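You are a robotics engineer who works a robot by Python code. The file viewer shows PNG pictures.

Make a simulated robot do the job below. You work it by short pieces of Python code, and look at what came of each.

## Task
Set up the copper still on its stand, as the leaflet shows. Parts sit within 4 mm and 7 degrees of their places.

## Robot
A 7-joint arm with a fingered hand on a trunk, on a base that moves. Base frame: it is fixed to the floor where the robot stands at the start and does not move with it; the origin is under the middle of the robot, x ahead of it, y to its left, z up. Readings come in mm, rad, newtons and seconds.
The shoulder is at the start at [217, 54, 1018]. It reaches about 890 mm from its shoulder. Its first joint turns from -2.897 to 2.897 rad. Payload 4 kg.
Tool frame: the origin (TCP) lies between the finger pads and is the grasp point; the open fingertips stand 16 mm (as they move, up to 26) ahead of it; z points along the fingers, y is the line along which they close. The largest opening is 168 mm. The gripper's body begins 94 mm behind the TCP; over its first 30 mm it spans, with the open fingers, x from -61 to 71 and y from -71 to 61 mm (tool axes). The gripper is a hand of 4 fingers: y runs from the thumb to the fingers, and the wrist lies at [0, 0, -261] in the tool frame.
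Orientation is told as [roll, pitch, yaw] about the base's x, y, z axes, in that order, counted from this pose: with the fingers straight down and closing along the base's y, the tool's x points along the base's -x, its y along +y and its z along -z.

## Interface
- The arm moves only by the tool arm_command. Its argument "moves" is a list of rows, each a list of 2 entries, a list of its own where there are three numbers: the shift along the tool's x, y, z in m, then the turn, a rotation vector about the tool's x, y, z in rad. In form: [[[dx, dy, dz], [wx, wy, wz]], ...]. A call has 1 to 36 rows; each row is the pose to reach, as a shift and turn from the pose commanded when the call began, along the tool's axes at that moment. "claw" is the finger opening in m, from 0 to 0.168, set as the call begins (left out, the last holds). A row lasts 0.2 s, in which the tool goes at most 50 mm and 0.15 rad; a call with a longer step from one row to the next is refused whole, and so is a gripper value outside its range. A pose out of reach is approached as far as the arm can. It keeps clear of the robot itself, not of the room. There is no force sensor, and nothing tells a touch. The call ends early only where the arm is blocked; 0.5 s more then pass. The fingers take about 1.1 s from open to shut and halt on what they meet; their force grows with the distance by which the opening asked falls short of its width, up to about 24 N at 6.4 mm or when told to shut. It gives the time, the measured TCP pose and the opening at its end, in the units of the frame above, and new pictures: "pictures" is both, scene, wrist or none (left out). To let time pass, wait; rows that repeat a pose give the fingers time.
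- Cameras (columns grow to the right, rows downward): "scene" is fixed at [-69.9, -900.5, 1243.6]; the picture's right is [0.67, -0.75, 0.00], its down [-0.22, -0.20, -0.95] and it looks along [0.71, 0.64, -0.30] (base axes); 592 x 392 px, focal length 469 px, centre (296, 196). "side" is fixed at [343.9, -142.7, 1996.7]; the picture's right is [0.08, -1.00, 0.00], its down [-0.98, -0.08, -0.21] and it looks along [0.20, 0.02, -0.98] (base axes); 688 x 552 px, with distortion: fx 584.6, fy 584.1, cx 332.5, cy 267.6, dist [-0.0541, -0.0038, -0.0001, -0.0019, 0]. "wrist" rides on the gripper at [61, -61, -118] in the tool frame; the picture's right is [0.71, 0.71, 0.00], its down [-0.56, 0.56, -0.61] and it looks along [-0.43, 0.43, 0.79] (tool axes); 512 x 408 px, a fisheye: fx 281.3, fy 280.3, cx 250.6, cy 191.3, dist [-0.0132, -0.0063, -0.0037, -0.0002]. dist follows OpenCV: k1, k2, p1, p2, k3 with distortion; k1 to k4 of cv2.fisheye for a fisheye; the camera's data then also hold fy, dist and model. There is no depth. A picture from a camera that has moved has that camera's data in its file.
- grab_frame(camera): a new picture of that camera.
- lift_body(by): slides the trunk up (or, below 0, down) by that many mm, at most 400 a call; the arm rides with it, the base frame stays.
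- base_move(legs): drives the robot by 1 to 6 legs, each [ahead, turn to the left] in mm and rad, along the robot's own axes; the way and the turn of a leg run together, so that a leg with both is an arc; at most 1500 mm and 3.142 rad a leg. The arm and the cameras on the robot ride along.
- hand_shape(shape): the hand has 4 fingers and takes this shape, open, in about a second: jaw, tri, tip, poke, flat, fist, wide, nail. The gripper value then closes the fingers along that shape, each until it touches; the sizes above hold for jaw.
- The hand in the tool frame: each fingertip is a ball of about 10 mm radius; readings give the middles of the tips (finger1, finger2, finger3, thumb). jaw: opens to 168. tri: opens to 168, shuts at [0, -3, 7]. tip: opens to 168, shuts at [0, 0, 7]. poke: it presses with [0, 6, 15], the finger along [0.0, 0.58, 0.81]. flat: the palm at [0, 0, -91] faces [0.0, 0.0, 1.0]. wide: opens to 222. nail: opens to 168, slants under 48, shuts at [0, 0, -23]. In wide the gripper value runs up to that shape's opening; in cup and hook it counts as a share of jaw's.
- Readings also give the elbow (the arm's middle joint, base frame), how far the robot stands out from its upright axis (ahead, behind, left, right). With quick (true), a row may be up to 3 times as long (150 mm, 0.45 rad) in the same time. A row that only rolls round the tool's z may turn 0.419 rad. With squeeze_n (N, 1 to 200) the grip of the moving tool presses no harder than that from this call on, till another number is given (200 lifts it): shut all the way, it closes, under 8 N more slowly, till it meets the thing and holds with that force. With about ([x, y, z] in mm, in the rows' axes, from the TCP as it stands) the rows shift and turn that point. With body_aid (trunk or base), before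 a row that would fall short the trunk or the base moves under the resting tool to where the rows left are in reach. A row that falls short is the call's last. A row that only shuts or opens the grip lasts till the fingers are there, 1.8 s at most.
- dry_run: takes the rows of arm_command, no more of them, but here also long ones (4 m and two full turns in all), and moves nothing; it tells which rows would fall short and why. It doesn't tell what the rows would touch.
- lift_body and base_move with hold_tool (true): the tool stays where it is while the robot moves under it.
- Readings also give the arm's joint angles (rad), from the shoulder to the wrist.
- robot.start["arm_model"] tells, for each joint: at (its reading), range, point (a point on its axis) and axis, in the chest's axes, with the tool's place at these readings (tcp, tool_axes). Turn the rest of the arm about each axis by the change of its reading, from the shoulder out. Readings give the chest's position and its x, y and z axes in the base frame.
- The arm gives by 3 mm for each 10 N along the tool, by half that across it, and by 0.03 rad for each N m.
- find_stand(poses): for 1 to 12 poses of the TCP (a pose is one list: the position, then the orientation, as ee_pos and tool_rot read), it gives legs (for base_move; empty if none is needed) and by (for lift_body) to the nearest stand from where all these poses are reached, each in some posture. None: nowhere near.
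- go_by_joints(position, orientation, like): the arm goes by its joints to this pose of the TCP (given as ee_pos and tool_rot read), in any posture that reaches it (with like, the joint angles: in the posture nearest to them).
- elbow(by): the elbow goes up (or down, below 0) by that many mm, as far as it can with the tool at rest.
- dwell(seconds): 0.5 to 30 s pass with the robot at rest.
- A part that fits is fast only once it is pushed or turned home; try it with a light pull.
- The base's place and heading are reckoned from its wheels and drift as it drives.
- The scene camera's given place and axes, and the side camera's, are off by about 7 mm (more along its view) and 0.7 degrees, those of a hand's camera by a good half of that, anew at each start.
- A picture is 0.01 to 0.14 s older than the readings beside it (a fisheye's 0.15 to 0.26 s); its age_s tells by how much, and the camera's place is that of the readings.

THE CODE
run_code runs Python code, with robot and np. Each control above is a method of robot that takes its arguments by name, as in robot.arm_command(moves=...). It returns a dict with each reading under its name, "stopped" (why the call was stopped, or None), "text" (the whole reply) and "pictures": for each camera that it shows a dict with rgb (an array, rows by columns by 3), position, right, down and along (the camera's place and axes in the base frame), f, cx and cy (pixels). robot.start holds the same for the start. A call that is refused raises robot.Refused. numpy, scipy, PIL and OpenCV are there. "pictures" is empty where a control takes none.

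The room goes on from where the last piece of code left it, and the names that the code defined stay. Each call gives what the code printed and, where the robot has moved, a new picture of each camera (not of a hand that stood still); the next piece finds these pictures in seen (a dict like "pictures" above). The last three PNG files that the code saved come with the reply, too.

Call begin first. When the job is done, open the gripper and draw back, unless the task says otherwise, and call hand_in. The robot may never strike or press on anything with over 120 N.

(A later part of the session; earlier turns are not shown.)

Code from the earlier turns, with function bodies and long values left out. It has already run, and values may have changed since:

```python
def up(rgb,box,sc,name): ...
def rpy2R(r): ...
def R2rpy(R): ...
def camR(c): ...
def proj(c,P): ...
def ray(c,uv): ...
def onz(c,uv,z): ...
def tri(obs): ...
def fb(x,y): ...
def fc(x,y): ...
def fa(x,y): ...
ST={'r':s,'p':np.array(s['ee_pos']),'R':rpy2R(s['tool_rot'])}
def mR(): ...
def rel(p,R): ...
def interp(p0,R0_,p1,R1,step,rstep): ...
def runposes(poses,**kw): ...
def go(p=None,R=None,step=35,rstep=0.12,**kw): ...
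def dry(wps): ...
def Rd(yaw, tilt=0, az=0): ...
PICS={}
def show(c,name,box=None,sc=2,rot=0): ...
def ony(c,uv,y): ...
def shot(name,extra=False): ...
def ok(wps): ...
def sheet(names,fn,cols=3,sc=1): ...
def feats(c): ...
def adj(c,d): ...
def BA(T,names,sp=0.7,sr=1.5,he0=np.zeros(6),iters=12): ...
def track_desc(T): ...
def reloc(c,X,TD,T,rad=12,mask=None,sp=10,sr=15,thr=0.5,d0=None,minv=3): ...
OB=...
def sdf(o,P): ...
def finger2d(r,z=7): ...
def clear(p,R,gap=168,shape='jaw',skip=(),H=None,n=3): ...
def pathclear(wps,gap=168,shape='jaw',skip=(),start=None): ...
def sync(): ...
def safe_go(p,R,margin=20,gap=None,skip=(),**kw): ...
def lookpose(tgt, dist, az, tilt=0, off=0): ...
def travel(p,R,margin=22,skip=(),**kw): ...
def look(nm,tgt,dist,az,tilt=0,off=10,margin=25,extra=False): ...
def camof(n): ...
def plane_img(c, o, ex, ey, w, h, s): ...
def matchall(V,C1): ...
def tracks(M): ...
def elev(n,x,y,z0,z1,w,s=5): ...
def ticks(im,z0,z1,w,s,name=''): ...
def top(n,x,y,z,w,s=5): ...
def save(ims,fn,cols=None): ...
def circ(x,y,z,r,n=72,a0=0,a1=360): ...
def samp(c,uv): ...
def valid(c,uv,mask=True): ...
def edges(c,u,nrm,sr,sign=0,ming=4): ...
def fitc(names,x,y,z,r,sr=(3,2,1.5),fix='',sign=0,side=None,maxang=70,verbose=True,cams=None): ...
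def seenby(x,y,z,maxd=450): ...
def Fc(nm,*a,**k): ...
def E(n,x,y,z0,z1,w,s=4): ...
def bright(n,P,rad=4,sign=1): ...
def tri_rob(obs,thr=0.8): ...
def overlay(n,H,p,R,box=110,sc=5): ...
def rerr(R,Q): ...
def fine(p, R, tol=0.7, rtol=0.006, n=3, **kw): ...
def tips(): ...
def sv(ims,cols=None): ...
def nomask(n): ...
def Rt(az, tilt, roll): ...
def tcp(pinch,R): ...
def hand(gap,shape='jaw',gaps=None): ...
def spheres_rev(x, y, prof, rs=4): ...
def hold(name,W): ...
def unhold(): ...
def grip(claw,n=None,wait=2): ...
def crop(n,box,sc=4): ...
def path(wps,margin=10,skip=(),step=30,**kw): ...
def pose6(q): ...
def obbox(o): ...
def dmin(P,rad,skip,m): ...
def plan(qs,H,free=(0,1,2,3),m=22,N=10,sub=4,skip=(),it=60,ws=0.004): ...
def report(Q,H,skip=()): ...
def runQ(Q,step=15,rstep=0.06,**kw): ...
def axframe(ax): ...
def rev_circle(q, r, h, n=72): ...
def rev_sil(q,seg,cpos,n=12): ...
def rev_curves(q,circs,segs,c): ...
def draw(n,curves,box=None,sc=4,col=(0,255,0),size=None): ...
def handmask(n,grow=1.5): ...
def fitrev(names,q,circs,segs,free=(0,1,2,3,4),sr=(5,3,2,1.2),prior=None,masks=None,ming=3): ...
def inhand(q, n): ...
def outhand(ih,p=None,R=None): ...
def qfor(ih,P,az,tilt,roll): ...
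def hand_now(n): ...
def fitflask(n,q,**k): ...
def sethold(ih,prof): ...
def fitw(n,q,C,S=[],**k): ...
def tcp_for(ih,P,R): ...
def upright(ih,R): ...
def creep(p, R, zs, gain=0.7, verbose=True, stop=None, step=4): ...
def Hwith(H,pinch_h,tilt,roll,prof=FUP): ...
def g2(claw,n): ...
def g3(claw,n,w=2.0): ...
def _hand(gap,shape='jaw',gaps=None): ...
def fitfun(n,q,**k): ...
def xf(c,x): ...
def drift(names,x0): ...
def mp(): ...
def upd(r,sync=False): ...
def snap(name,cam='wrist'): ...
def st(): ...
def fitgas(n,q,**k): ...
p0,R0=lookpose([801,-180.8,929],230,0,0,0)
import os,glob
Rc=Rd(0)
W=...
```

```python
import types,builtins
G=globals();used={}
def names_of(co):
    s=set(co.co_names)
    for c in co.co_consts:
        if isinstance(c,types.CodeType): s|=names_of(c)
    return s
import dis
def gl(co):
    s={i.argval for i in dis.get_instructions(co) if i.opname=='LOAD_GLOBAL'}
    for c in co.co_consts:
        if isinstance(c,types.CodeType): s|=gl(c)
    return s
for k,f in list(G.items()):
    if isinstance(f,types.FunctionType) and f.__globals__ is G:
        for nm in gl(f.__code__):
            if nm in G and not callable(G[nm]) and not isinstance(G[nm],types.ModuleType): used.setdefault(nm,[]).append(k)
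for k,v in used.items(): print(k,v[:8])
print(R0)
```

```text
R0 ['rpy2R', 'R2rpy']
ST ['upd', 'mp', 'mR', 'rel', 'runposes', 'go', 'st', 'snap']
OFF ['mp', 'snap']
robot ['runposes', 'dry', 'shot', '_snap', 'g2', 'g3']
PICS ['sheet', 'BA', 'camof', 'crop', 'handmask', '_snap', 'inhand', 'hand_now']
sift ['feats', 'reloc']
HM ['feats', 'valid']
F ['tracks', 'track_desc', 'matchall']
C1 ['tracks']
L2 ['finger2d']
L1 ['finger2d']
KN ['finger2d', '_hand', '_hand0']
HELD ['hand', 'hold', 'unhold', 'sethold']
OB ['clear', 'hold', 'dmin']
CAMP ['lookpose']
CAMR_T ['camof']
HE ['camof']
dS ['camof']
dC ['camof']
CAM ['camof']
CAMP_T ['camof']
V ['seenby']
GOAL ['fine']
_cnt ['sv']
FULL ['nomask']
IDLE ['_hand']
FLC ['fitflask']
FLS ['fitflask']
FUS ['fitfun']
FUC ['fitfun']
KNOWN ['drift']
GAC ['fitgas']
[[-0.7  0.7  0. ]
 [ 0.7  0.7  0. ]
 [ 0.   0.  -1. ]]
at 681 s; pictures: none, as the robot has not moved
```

```python
R0=np.diag([-1.,1,-1])
print(ST['p'],mp(),rerr(ST['R'],mR())*1000,rerr(ST['R'],Rd(-45))*1000,ST['r']['tool_rot'])
for yaw in (-45,0,15,45,-90):
    print(yaw,clear([633,278.1,838],Rd(yaw),168,skip=('col',)),clear([633,278.1,838],Rd(yaw),125,skip=('col',)))
Rc=Rd(-45)
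WP=[(np.array([700,-100,1020.]),Rc),(np.array([650,120,1000.]),Rc),(np.array([633,278.1,930.]),Rc),(np.array([633,278.1,838.]),Rc),(np.array([633,278.1,900.]),Rc),(np.array([640,180,1030.]),Rc),(np.array([801.6,-180.8,1040.]),Rd(-45))]
print(ok(WP))
print(pathclear(WP[:3],168,'jaw',()))
```

```text
[ 746.  -180.8  992.5] [ 745.4 -180.2  994.1] [2.1 9.2 0.6] [-0.  0.  0.] [0.005, -0.008, -0.786]
-45 [(46.3, 'bottle', 'f1n'), (52.8, 'pipe', 'f3n'), (59.5, 'table', 'f1t')] [(49.7, 'bottle', 'f1n'), (57.9, 'pipe', 'f3'), (59.5, 'table', 'f1t')]
0 [(4.8, 'bottle', 'f1n'), (13.6, 'pipe', 'f3n'), (59.5, 'table', 'f1t')] [(20.7, 'bottle', 'f1n'), (31.5, 'pipe', 'f3n'), (59.5, 'table', 'f1t')]
15 [(22.3, 'bottle', 'f1n'), (30.9, 'pipe', 'f3n'), (59.5, 'table', 'f1t')] [(32.1, 'bottle', 'f1n'), (42.0, 'pipe', 'f3n'), (59.5, 'table', 'f1t')]
45 [(46.3, 'bottle', 'f2n'), (52.8, 'pipe', 'f4n'), (59.5, 'table', 'f1t')] [(49.7, 'bottle', 'f2n'), (57.9, 'pipe', 'f4'), (59.5, 'table', 'f1t')]
-90 [(4.8, 'bottle', 'f4n'), (13.6, 'pipe', 'f2n'), (59.5, 'table', 'f1t')] [(20.7, 'bottle', 'f4n'), (31.5, 'pipe', 'f2n'), (59.5, 'table', 'f1t')]
(True, 'every row is in reach\nfingertips at the last pose, as now bent (base frame): [[739.0, -114.0, 1035.0], [872.0, -115.0, 1035.0], [872.0, -248.0, 1035.0], [739.0, -247.0, 1035.0]]')
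(49.0, 'pot', 'f3t', [741.0, -172.0, 996.0])
at 681 s; pictures: scene, wrist, side
```

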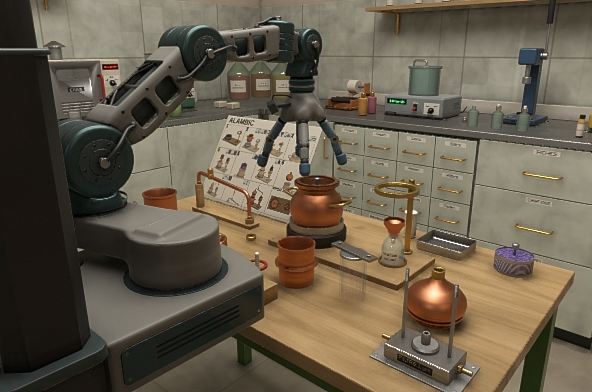

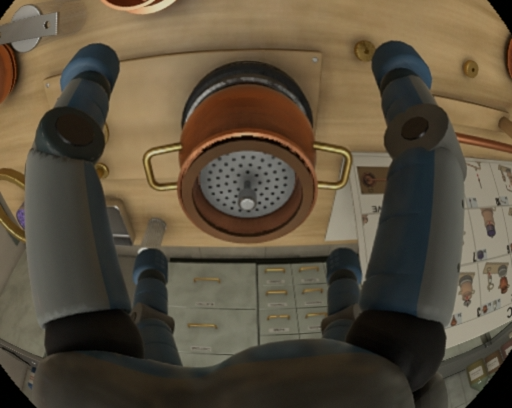

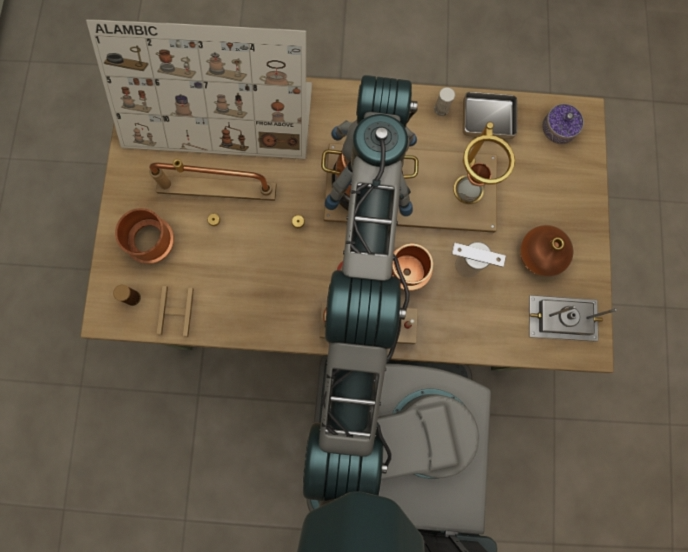

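```python
path(WP[:3],margin=25)
print(ST['r']['joint angles'],ST['r']['elbow'],ST['r']['trunk travel left (down, up)'],mp())
shot('m0',True)
go([633,278.1,885],Rc);shot('m1')
print(mp(),rerr(mR(),Rc)*1000)
for n in ('m0','m1'):
    print(fitc([n],633,278.1,845.3,45.2,fix='zr'))
sv([draw(n,[circ(633,278.1,845.3,45.2),circ(633,278.1,844,50),circ(633,278.1,781,54),circ(633,278.1,785,31)],(130,20,370,260),4) for n in ('m0','m1')])
```

```text
clear (49.0, 'pot', 'f3t', [741.0, -172.0, 996.0])
[-1.25, 0.225, 1.089, 0.517, 0.169, 1.531, 0.065] [479.3, 38.3, 1163.4] [-567.0, 23.0] [636.5 278.7 930.7]
[636.5 276.4 886.3] [-0.  -7.1 -3.6]
fit [631.5 278.6 845.3  45.2] views 1 n 72 med 0.22
[631.5 278.6 845.3  45.2]
fit [632.8 278.5 845.3  45.2] views 1 n 72 med 0.22
[632.8 278.5 845.3  45.2]
at 688 s; pictures: scene, wrist, side, p61.png
```

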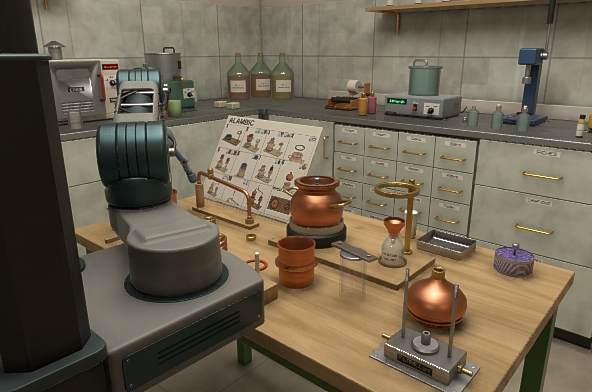

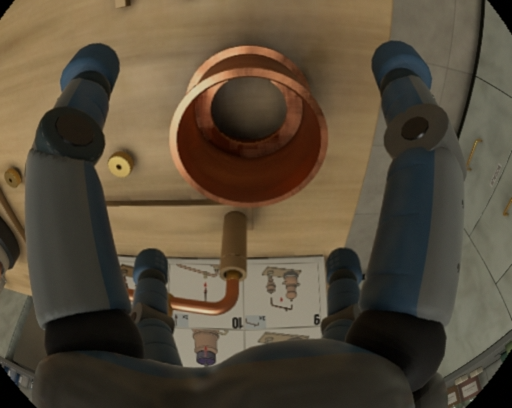

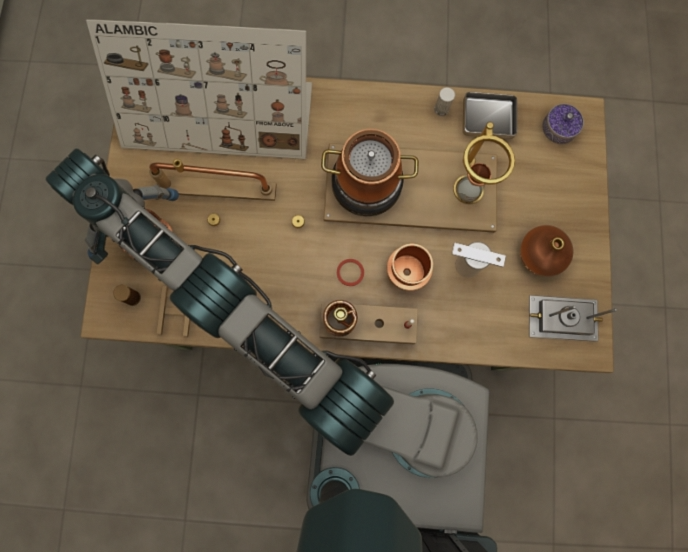

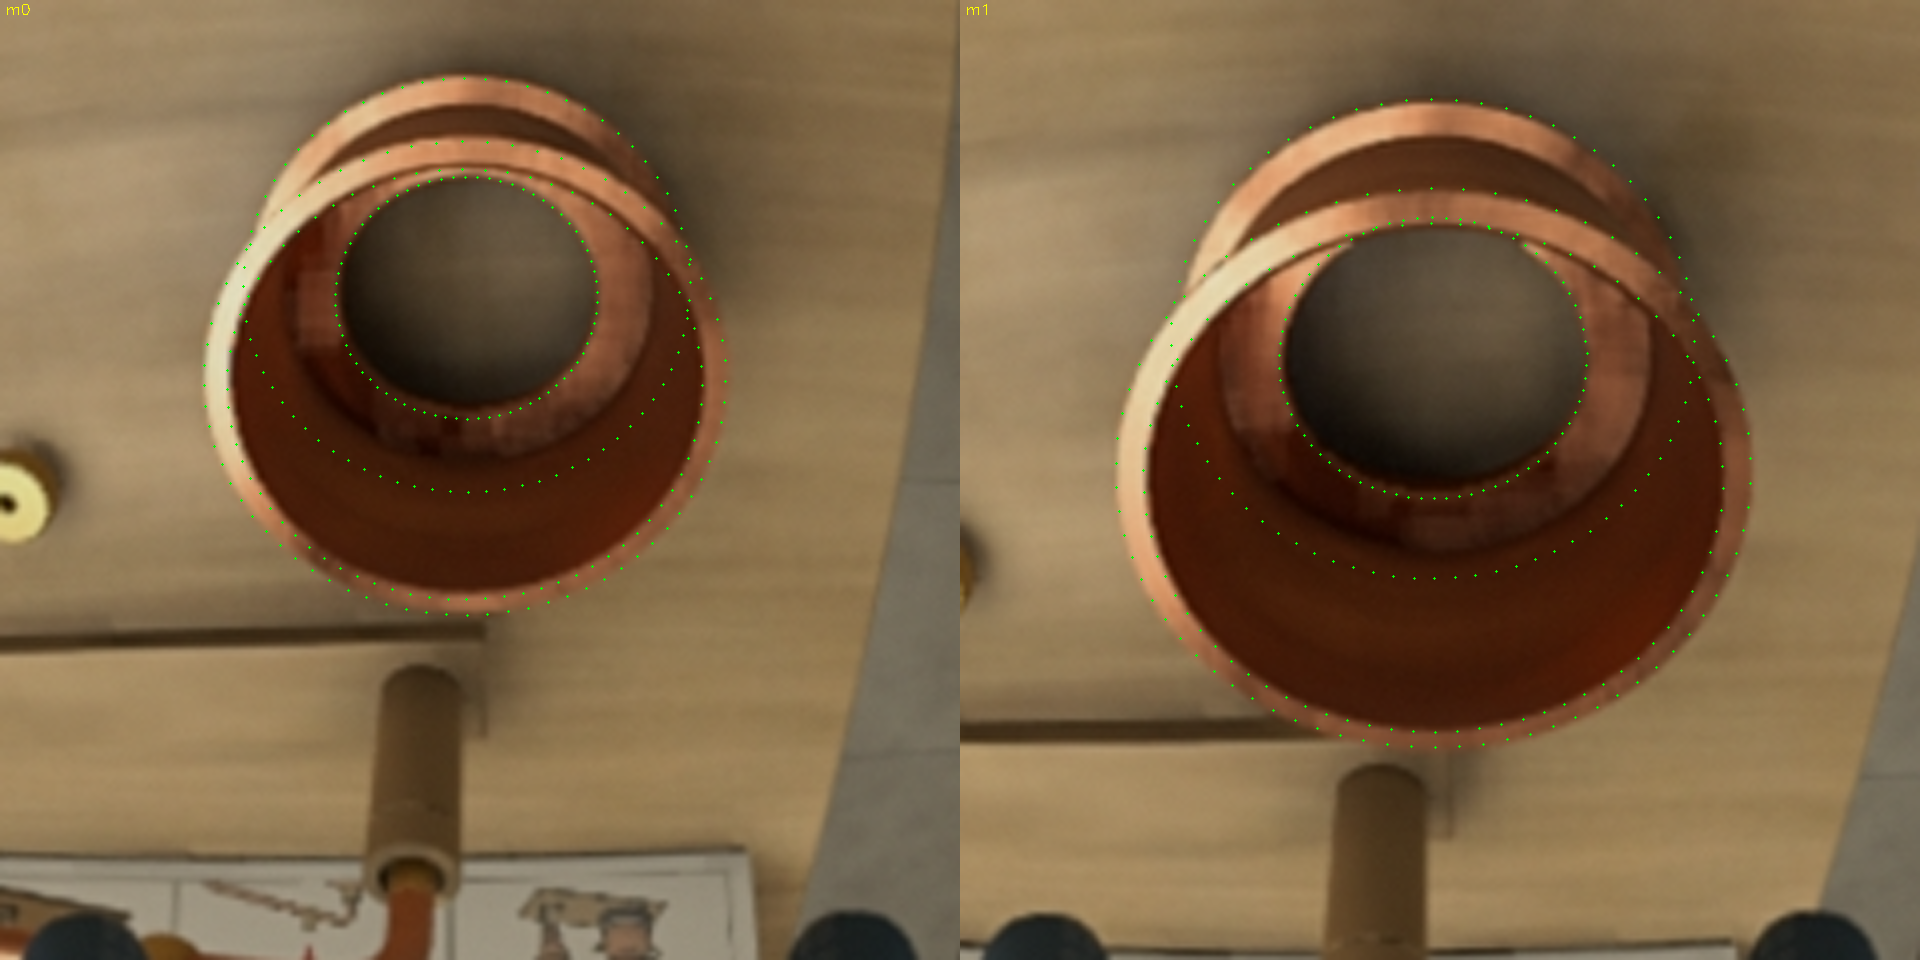

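```python
grip(0.135,wait=2)
pc=np.array([632.5,278.5,837.])
creep(pc,Rc,[865,850,842,838,836.5],gain=0.6,step=10)
shot('m2')
grip(0.0,6,wait=6)
shot('m3',True)
sv([crop('m2',(100,40,420,340),3),crop('m3',(100,40,420,340),3)])
```

```text
gap 133.7 tips [[76.5, 0.1, 7.3], [0.4, 76.5, 7.5], [-75.9, -0.5, 7.6], [0.3, -75.9, 6.5]] p [636.5 276.4 886.4]
z 865.0 lag -0.1 exy [1.6 1.6] rot [ 4.9 -2.1 -3.6] tipz [7.3 6.6 7.6 6. ] gap 133.8
z 850.0 lag 1.6 exy [0.9 0.7] rot [ 3.5 -0.7 -1.6] tipz [7.3 6.6 7.6 6. ] gap 133.8
z 842.0 lag 1.2 exy [0.3 0.1] rot [ 0.7 -0.7 -3.6] tipz [7.3 6.6 7.6 6. ] gap 133.8
z 838.0 lag 0.9 exy [ 0.6 -1.1] rot [ 2.1 -2.1 -3.6] tipz [7.3 6.6 7.6 6. ] gap 133.8
z 836.5 lag -0.3 exy [-1.3  0.2] rot [ 2.1 -2.1 -3.6] tipz [7.3 6.6 7.6 6. ] gap 133.8
gap 91.7 tips [[54.3, 0.5, 7.9], [0.0, 57.6, 6.8], [-57.0, -0.2, 7.1], [0.1, -54.1, 5.7]] p [631.1 279.  835.8]
at 698 s; pictures: scene, wrist, side, p62.png
```

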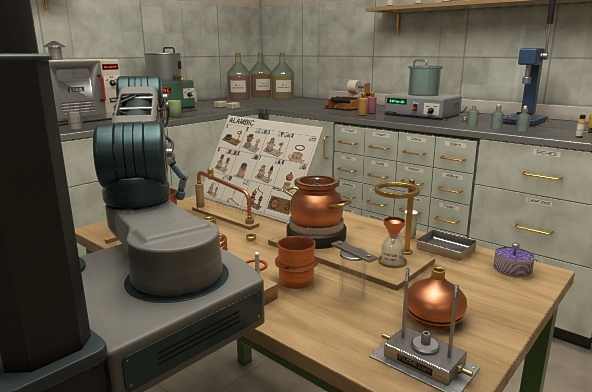

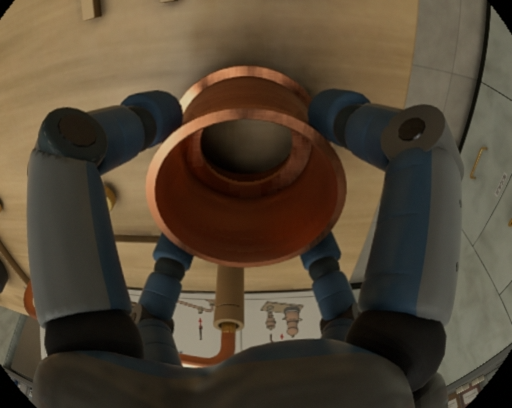

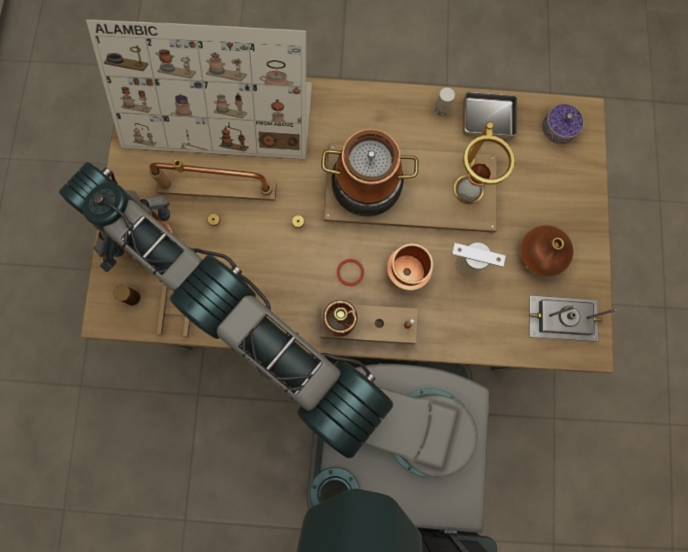

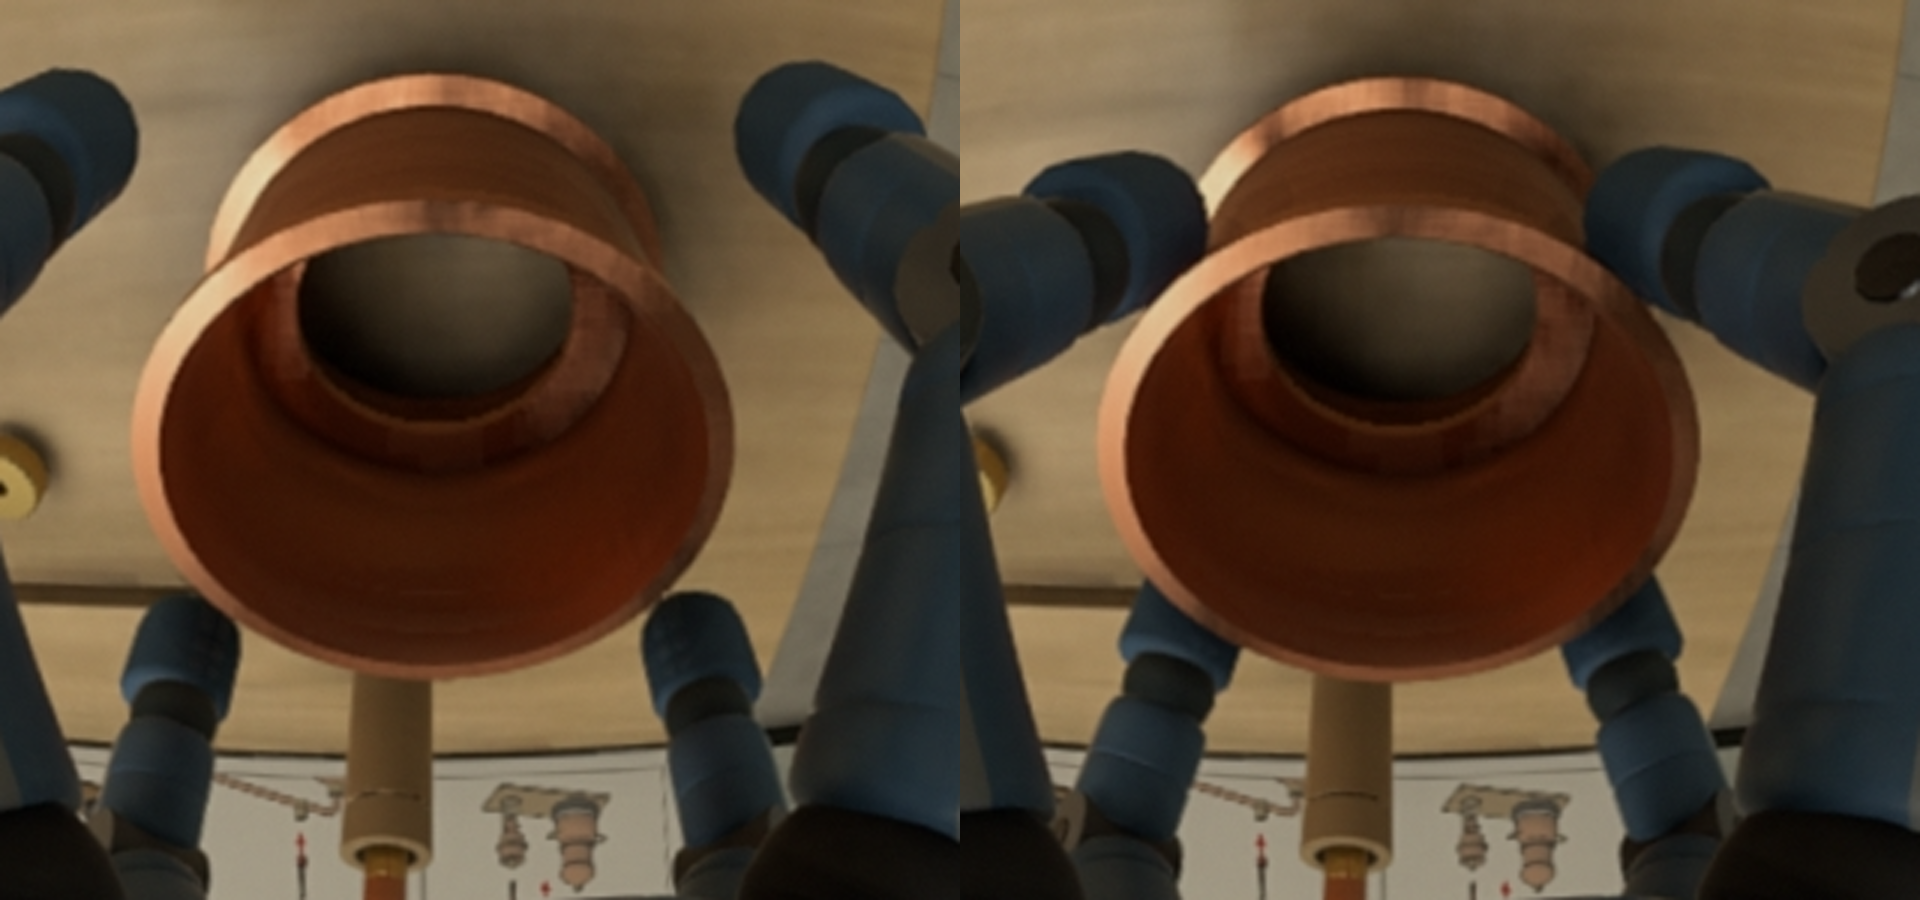

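```python
grip(0.0,14,wait=3)
shot('m4')
go(ST['p']+[0,0,8],Rc,step=4);print(mp(),tips())
go(ST['p']+[0,0,22],Rc,step=8);print(mp(),tips())
shot('m5',True)
for r_,z_ in ((45.2,845.3),(50,844.5),(54,781),(48,781),(31,785),(45,785)):
    fitc(['m0','m1','m2'],632.5,278.5,z_,r_,sr=(2,1.5,1.2))
sv([crop('m4',(100,40,420,340),3),crop('m5',(100,40,420,340),3)])
```

```text
gap 90.4 tips [[54.5, -0.1, 6.2], [-0.8, 57.2, 7.3], [-57.0, -0.2, 7.1], [-0.5, -52.6, 6.0]] p [631.4 279.9 838.4]
[629.6 279.9 845.8] [[ 54.5  -0.1   6.2]
 [ -0.8  57.2   7.3]
 [-57.   -0.2   7.1]
 [ -0.5 -52.6   6. ]]
[630.6 277.8 865.2] [[ 54.5  -0.1   6.2]
 [ -0.8  57.2   7.3]
 [-57.   -0.2   7.1]
 [ -0.5 -52.6   6. ]]
fit [633.9 278.5 843.1  45.7] views 3 n 199 med 0.17
fit [634.  278.4 843.   50.4] views 3 n 196 med 0.23
fit [629.6 278.5 783.9  50.8] views 3 n 125 med 0.45
fit [630.2 278.8 786.8  45.7] views 3 n 178 med 0.50
fit [628.7 278.7 793.5  29.2] views 3 n 197 med 0.37
fit [630.7 277.5 787.5  44.2] views 3 n 152 med 0.48
at 701 s; pictures: scene, wrist, side, p63.png
```

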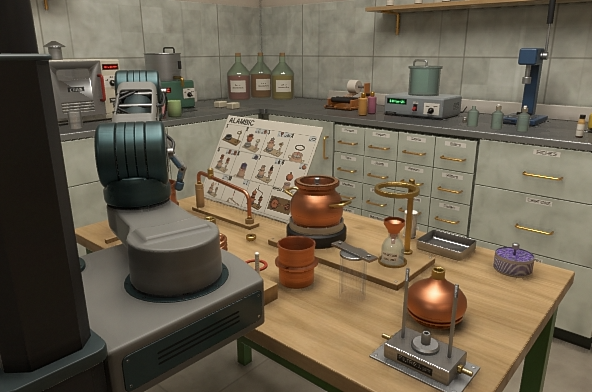

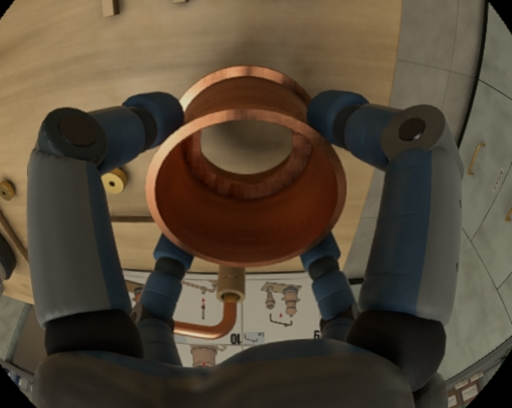

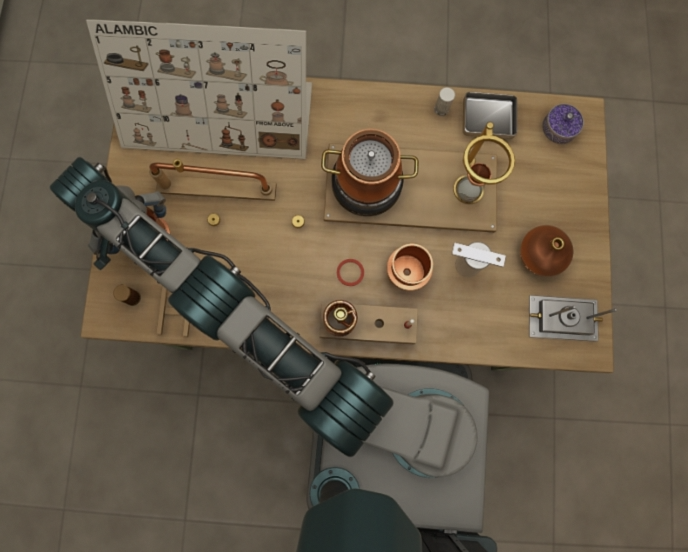

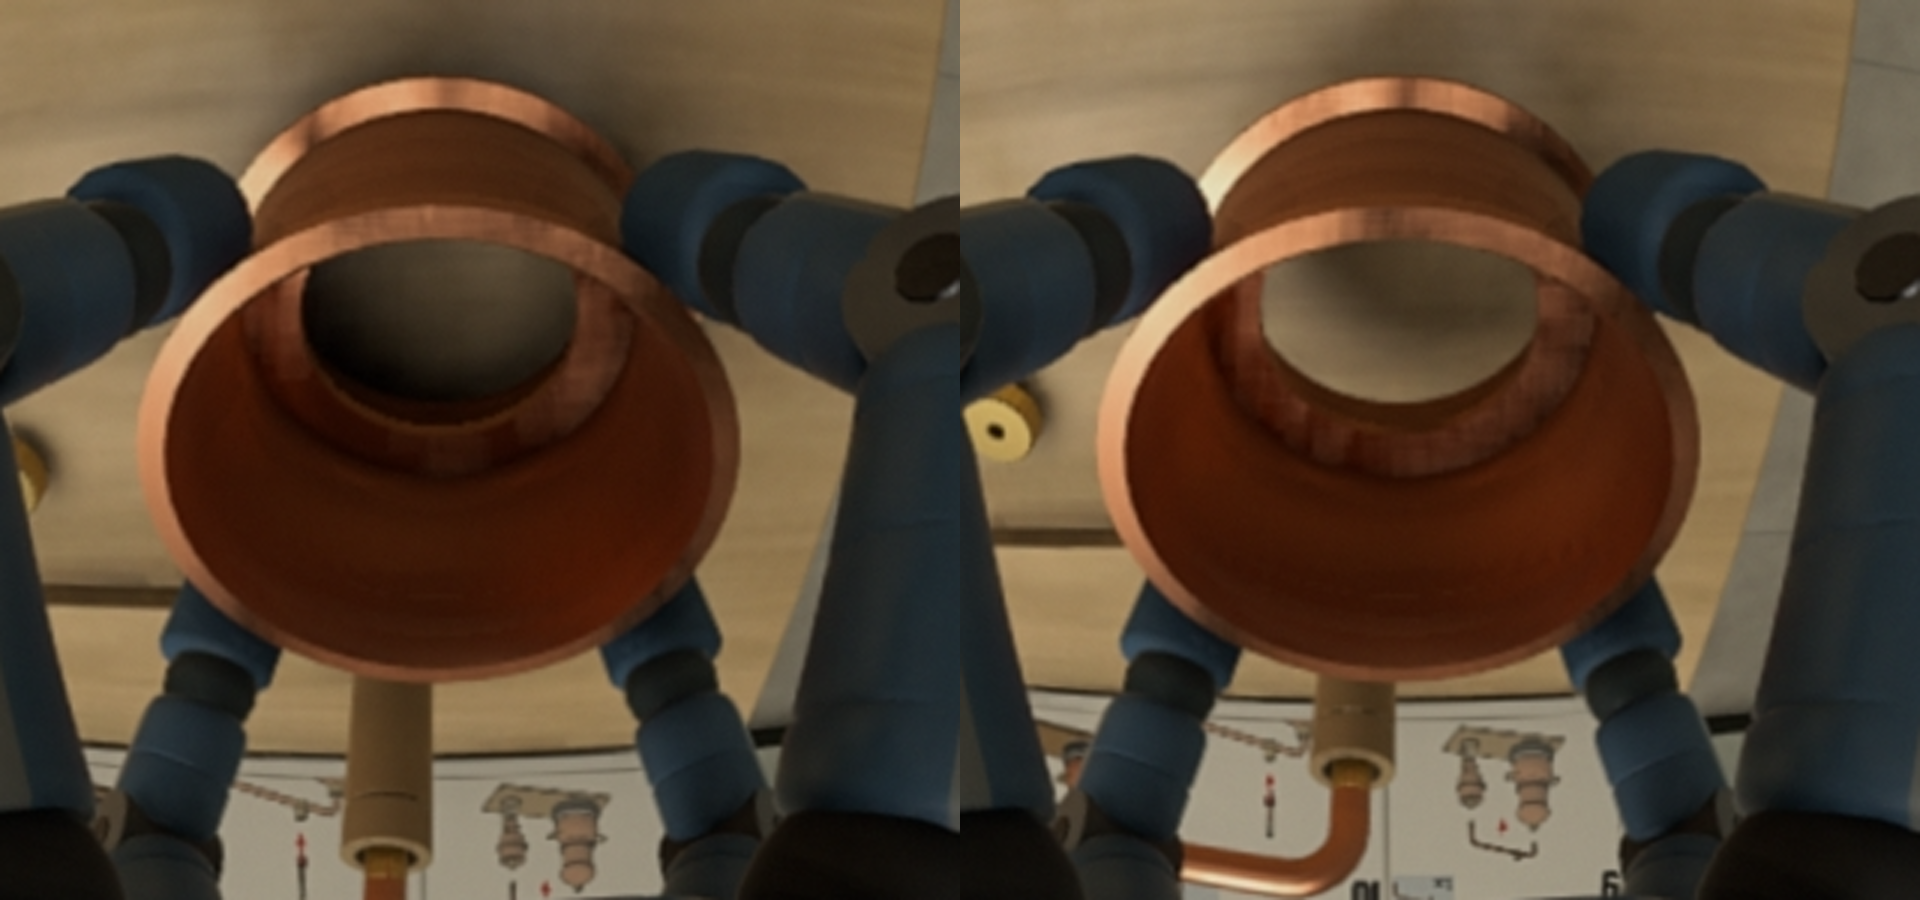

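```python
IH=inhand([633.6,278.8,761,0,0],'m3');print(IH)
sethold(IH,[(42,0),(42,13),(54,15),(54,21),(48,22),(48,80),(50,84)]) if False else None
```

```text
(array([-1.9,  1.6, 74.8]), array([ 0.,  0., -1.]))
at 701 s; pictures: none, as the robot has not moved
```

```python
sethold(IH,[(42,4),(42,10),(54,18),(48,30),(48,45),(48,60),(48,72),(50,81)])
OB.pop('col')
OB['gasket']=[('tor',802.4,-180.8,928,48.4,2.2)]
PT=np.array([802.0,-180.8,916.0])   # column's bottom when seated
pt=tcp_for(IH,PT,Rc);print(pt)
WP=[(np.array([628,265,930.]),Rc),(np.array([630,200,1010.]),Rc),(np.array([720,-20,1050.]),Rc),(np.r_[pt[:2],1050],Rc),(np.r_[pt[:2],1028],Rc)]
path(WP,margin=12,step=22)
fine(np.r_[pt[:2],1028],Rc)
print(mp(),tips(),ST['r']['joint angles'])
shot('m6',True)
c=camof('m6_scene');u=proj(c,np.array([[801,-181,960.]]))[0].astype(int)
sv([crop('m6',(100,40,420,340),3),crop('m6_scene',(u[0]-50,u[1]-50,u[0]+50,u[1]+50),9)])
```

```text
[ 799.6 -180.6  990.8]
clear (24.2, 'pot', 'held', [800.0, -181.0, 1028.0])
[ 799.7 -179.7 1028.9] [[ 53.3   0.1   6.9]
 [ -0.8  57.2   7.3]
 [-56.3  -0.2   5.7]
 [ -0.5 -52.6   6. ]] [-1.122, 1.124, 0.466, 1.236, -0.023, 1.438, -0.778]
at 712 s; pictures: scene, wrist, side, p64.png
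```

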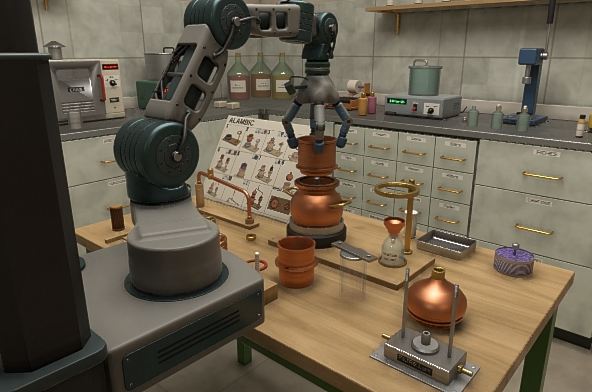

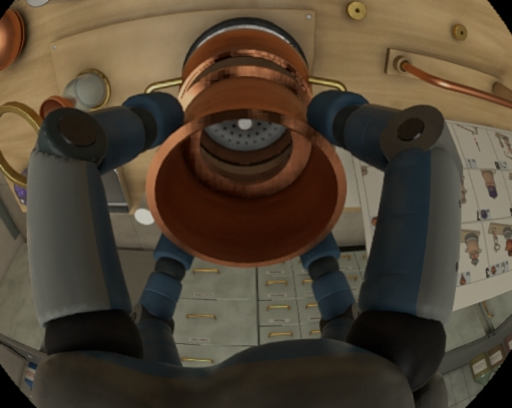

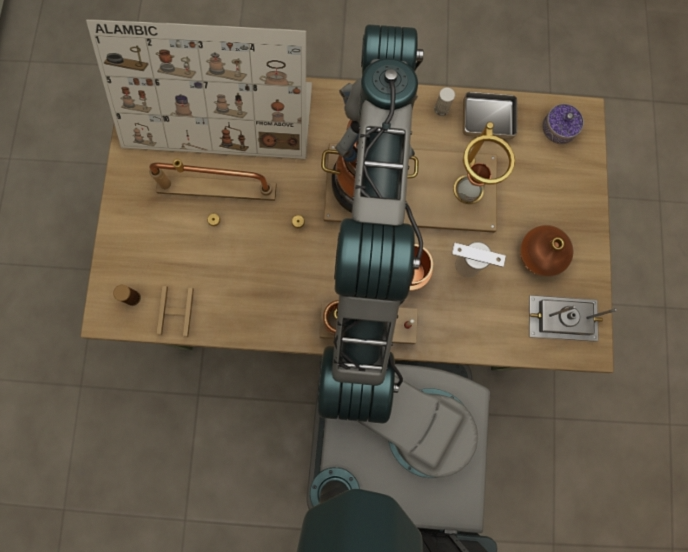

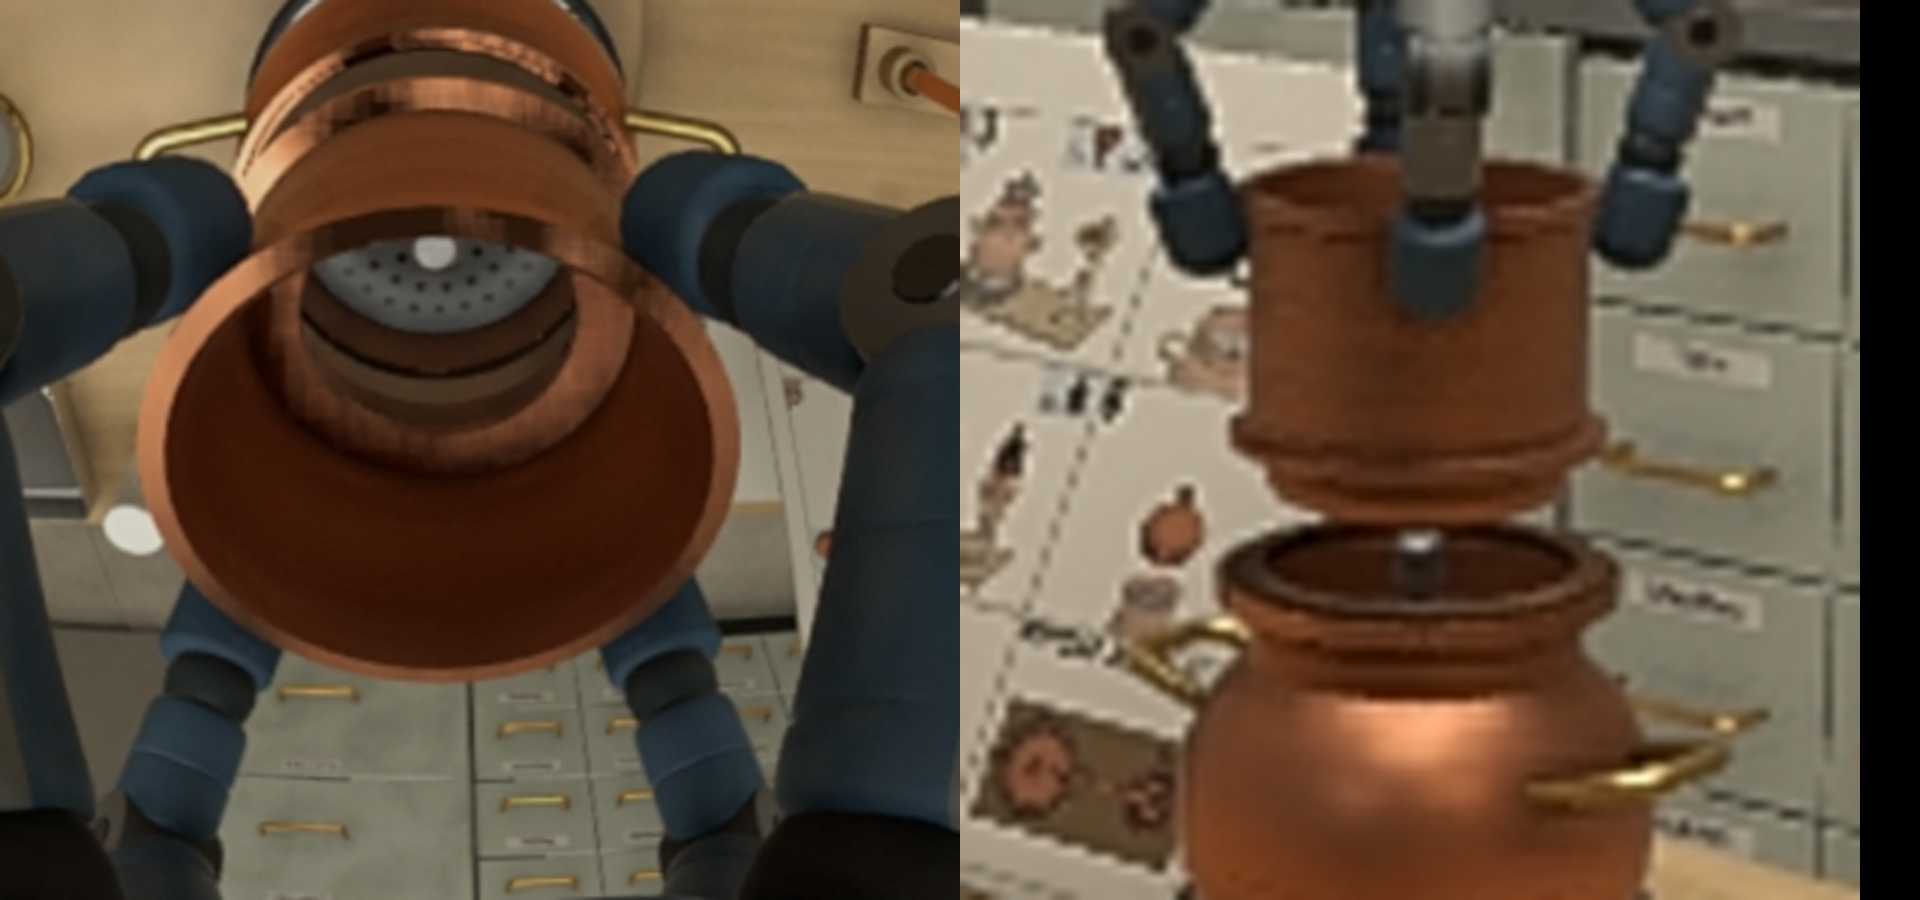

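```python
lag=creep(pt,Rc,pt[2]+np.array([28,20,16,13,10,7,4,2,0,-2,-4]),gain=0.4,stop=3.8)
print(mp(),ST['p'])
shot('m7',True)
sv([crop('m7',(100,40,420,340),3),crop('m7_scene',(u[0]-50,u[1]-50,u[0]+50,u[1]+50),9)])
```

```text
z 1018.8 lag 2.8 exy [ 0. -0.] rot [-4.3 -5.6 -3.6] tipz [6.9 7.3 5.7 6. ] gap 90.2
z 1010.8 lag 2.3 exy [-0.5 -0.6] rot [-2.1 -0.7  0.4] tipz [6.9 7.3 5.7 6. ] gap 90.2
z 1006.8 lag 2.4 exy [-0.3 -0.1] rot [-2.1 -0.7  0.4] tipz [6.9 7.3 5.7 6.8] gap 90.1
z 1003.8 lag 3.2 exy [ 0.8 -1.3] rot [ 0.   0.  -1.6] tipz [6.9 7.3 5.7 6.8] gap 90.1
z 1000.8 lag 2.7 exy [-1.   0.3] rot [ 0.   0.  -1.6] tipz [6.9 7.3 5.7 6.8] gap 90.1
z 997.8 lag 2.5 exy [0.4 0.3] rot [ 0.   0.  -1.6] tipz [6.9 7.3 5.7 6.8] gap 90.1
z 994.8 lag 1.1 exy [ 0.  -0.1] rot [ 0.   0.  -1.6] tipz [6.9 7.3 5.7 6.8] gap 90.1
z 992.8 lag 1.9 exy [-0.4 -2.2] rot [ 0.   0.  -1.6] tipz [6.9 7.3 5.7 6.8] gap 90.1
z 990.8 lag 4.0 exy [ 0.4 -1.9] rot [ 1.4  1.4 -1.6] tipz [6.9 7.3 5.7 6.8] gap 90.1
[ 800.  -182.5  994.8] [ 799.8 -179.2  990.8]
at 720 s; pictures: scene, wrist, side, p65.png
```

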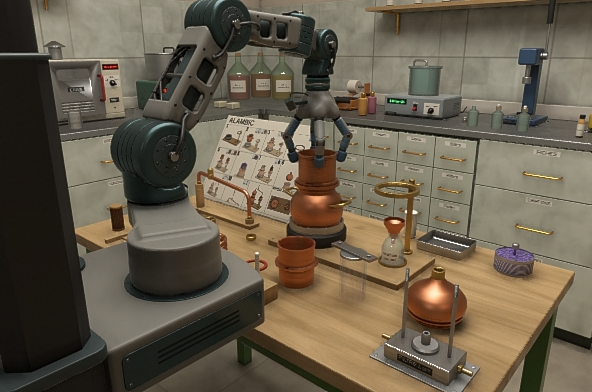

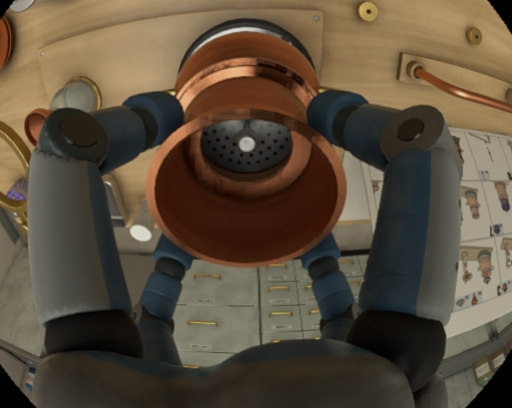

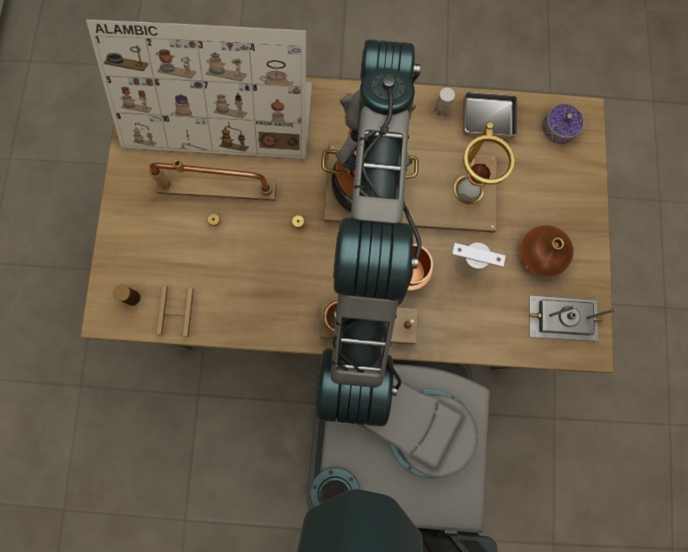

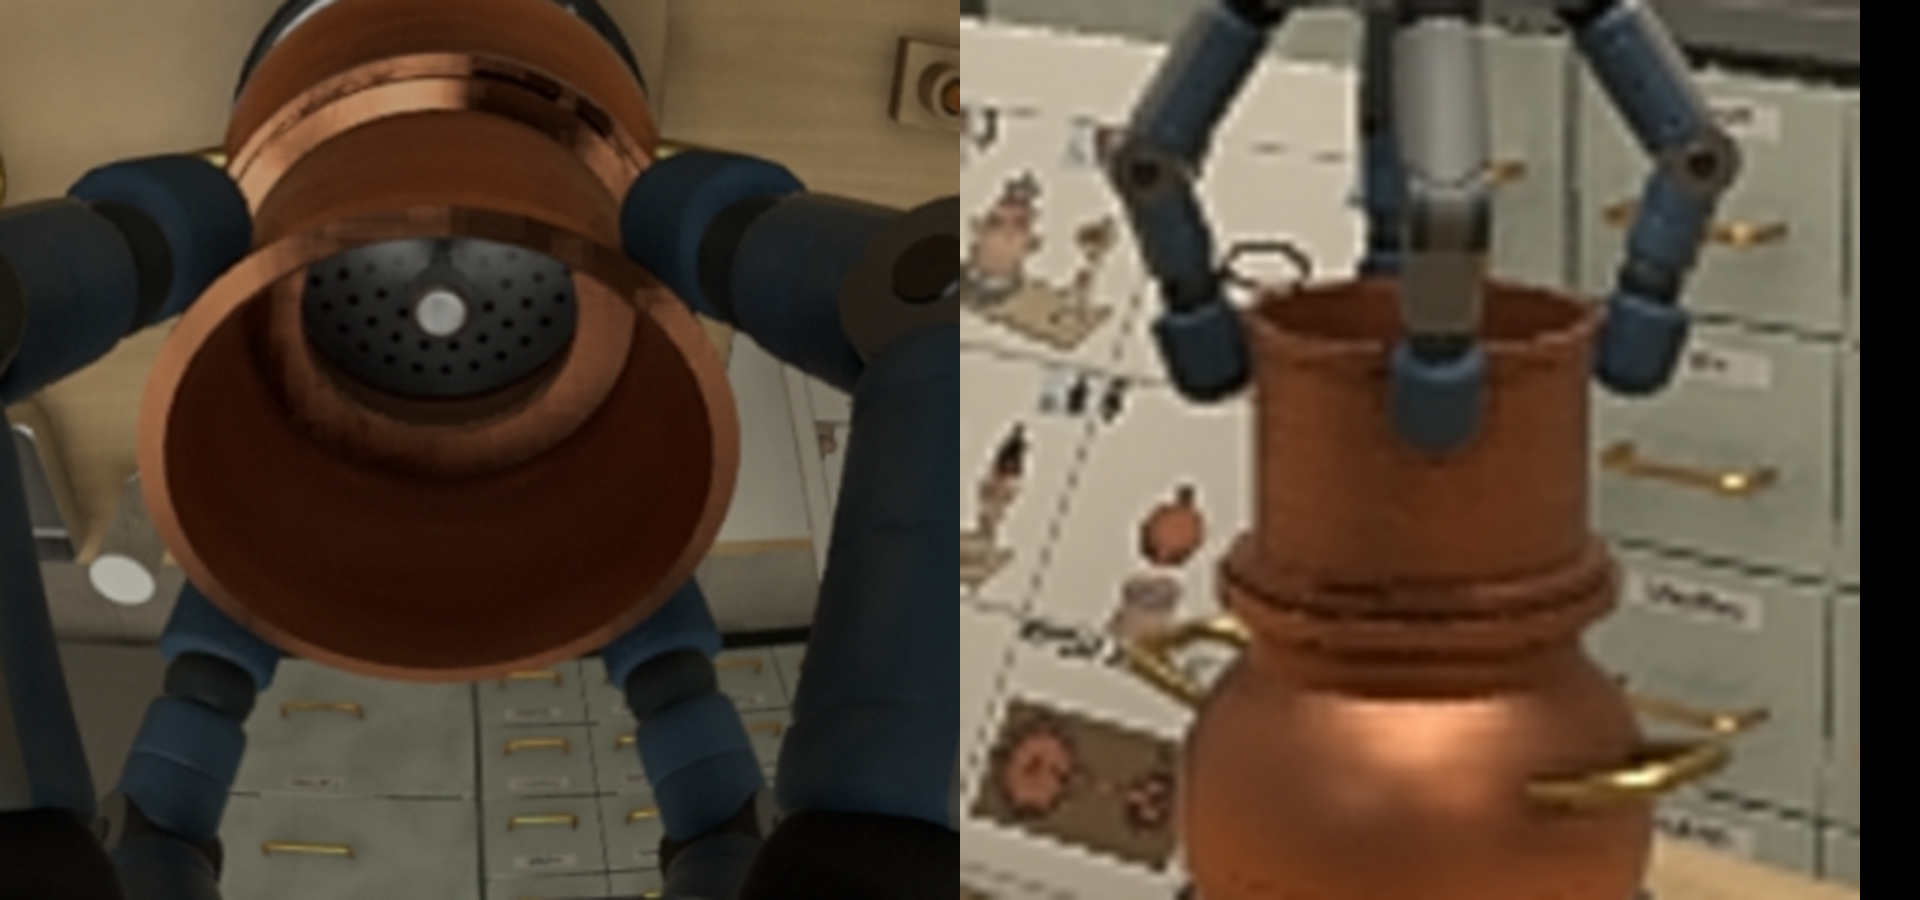

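```python
for k in range(2):
    go(ST['p']+[0,0,-1.5],ST['R'],step=2);print(mp(),ST['p'],tips()[:,2],rerr(mR(),Rc)*1000)
shot('m8',True)
sv([crop('m8',(100,40,420,340),3),crop('m8_scene',(u[0]-50,u[1]-50,u[0]+50,u[1]+50),9)])
```

```text
[ 799.9 -182.5  994.5] [ 799.8 -179.2  989.3] [7.1 7.3 5.7 6.2] [ 2.8 -0.  -1.6]
[ 800.4 -182.2  994.4] [ 799.8 -179.2  987.8] [7.1 7.3 5.7 6.5] [2.8 1.4 0.4]
at 722 s; pictures: scene, wrist, side, p66.png
```

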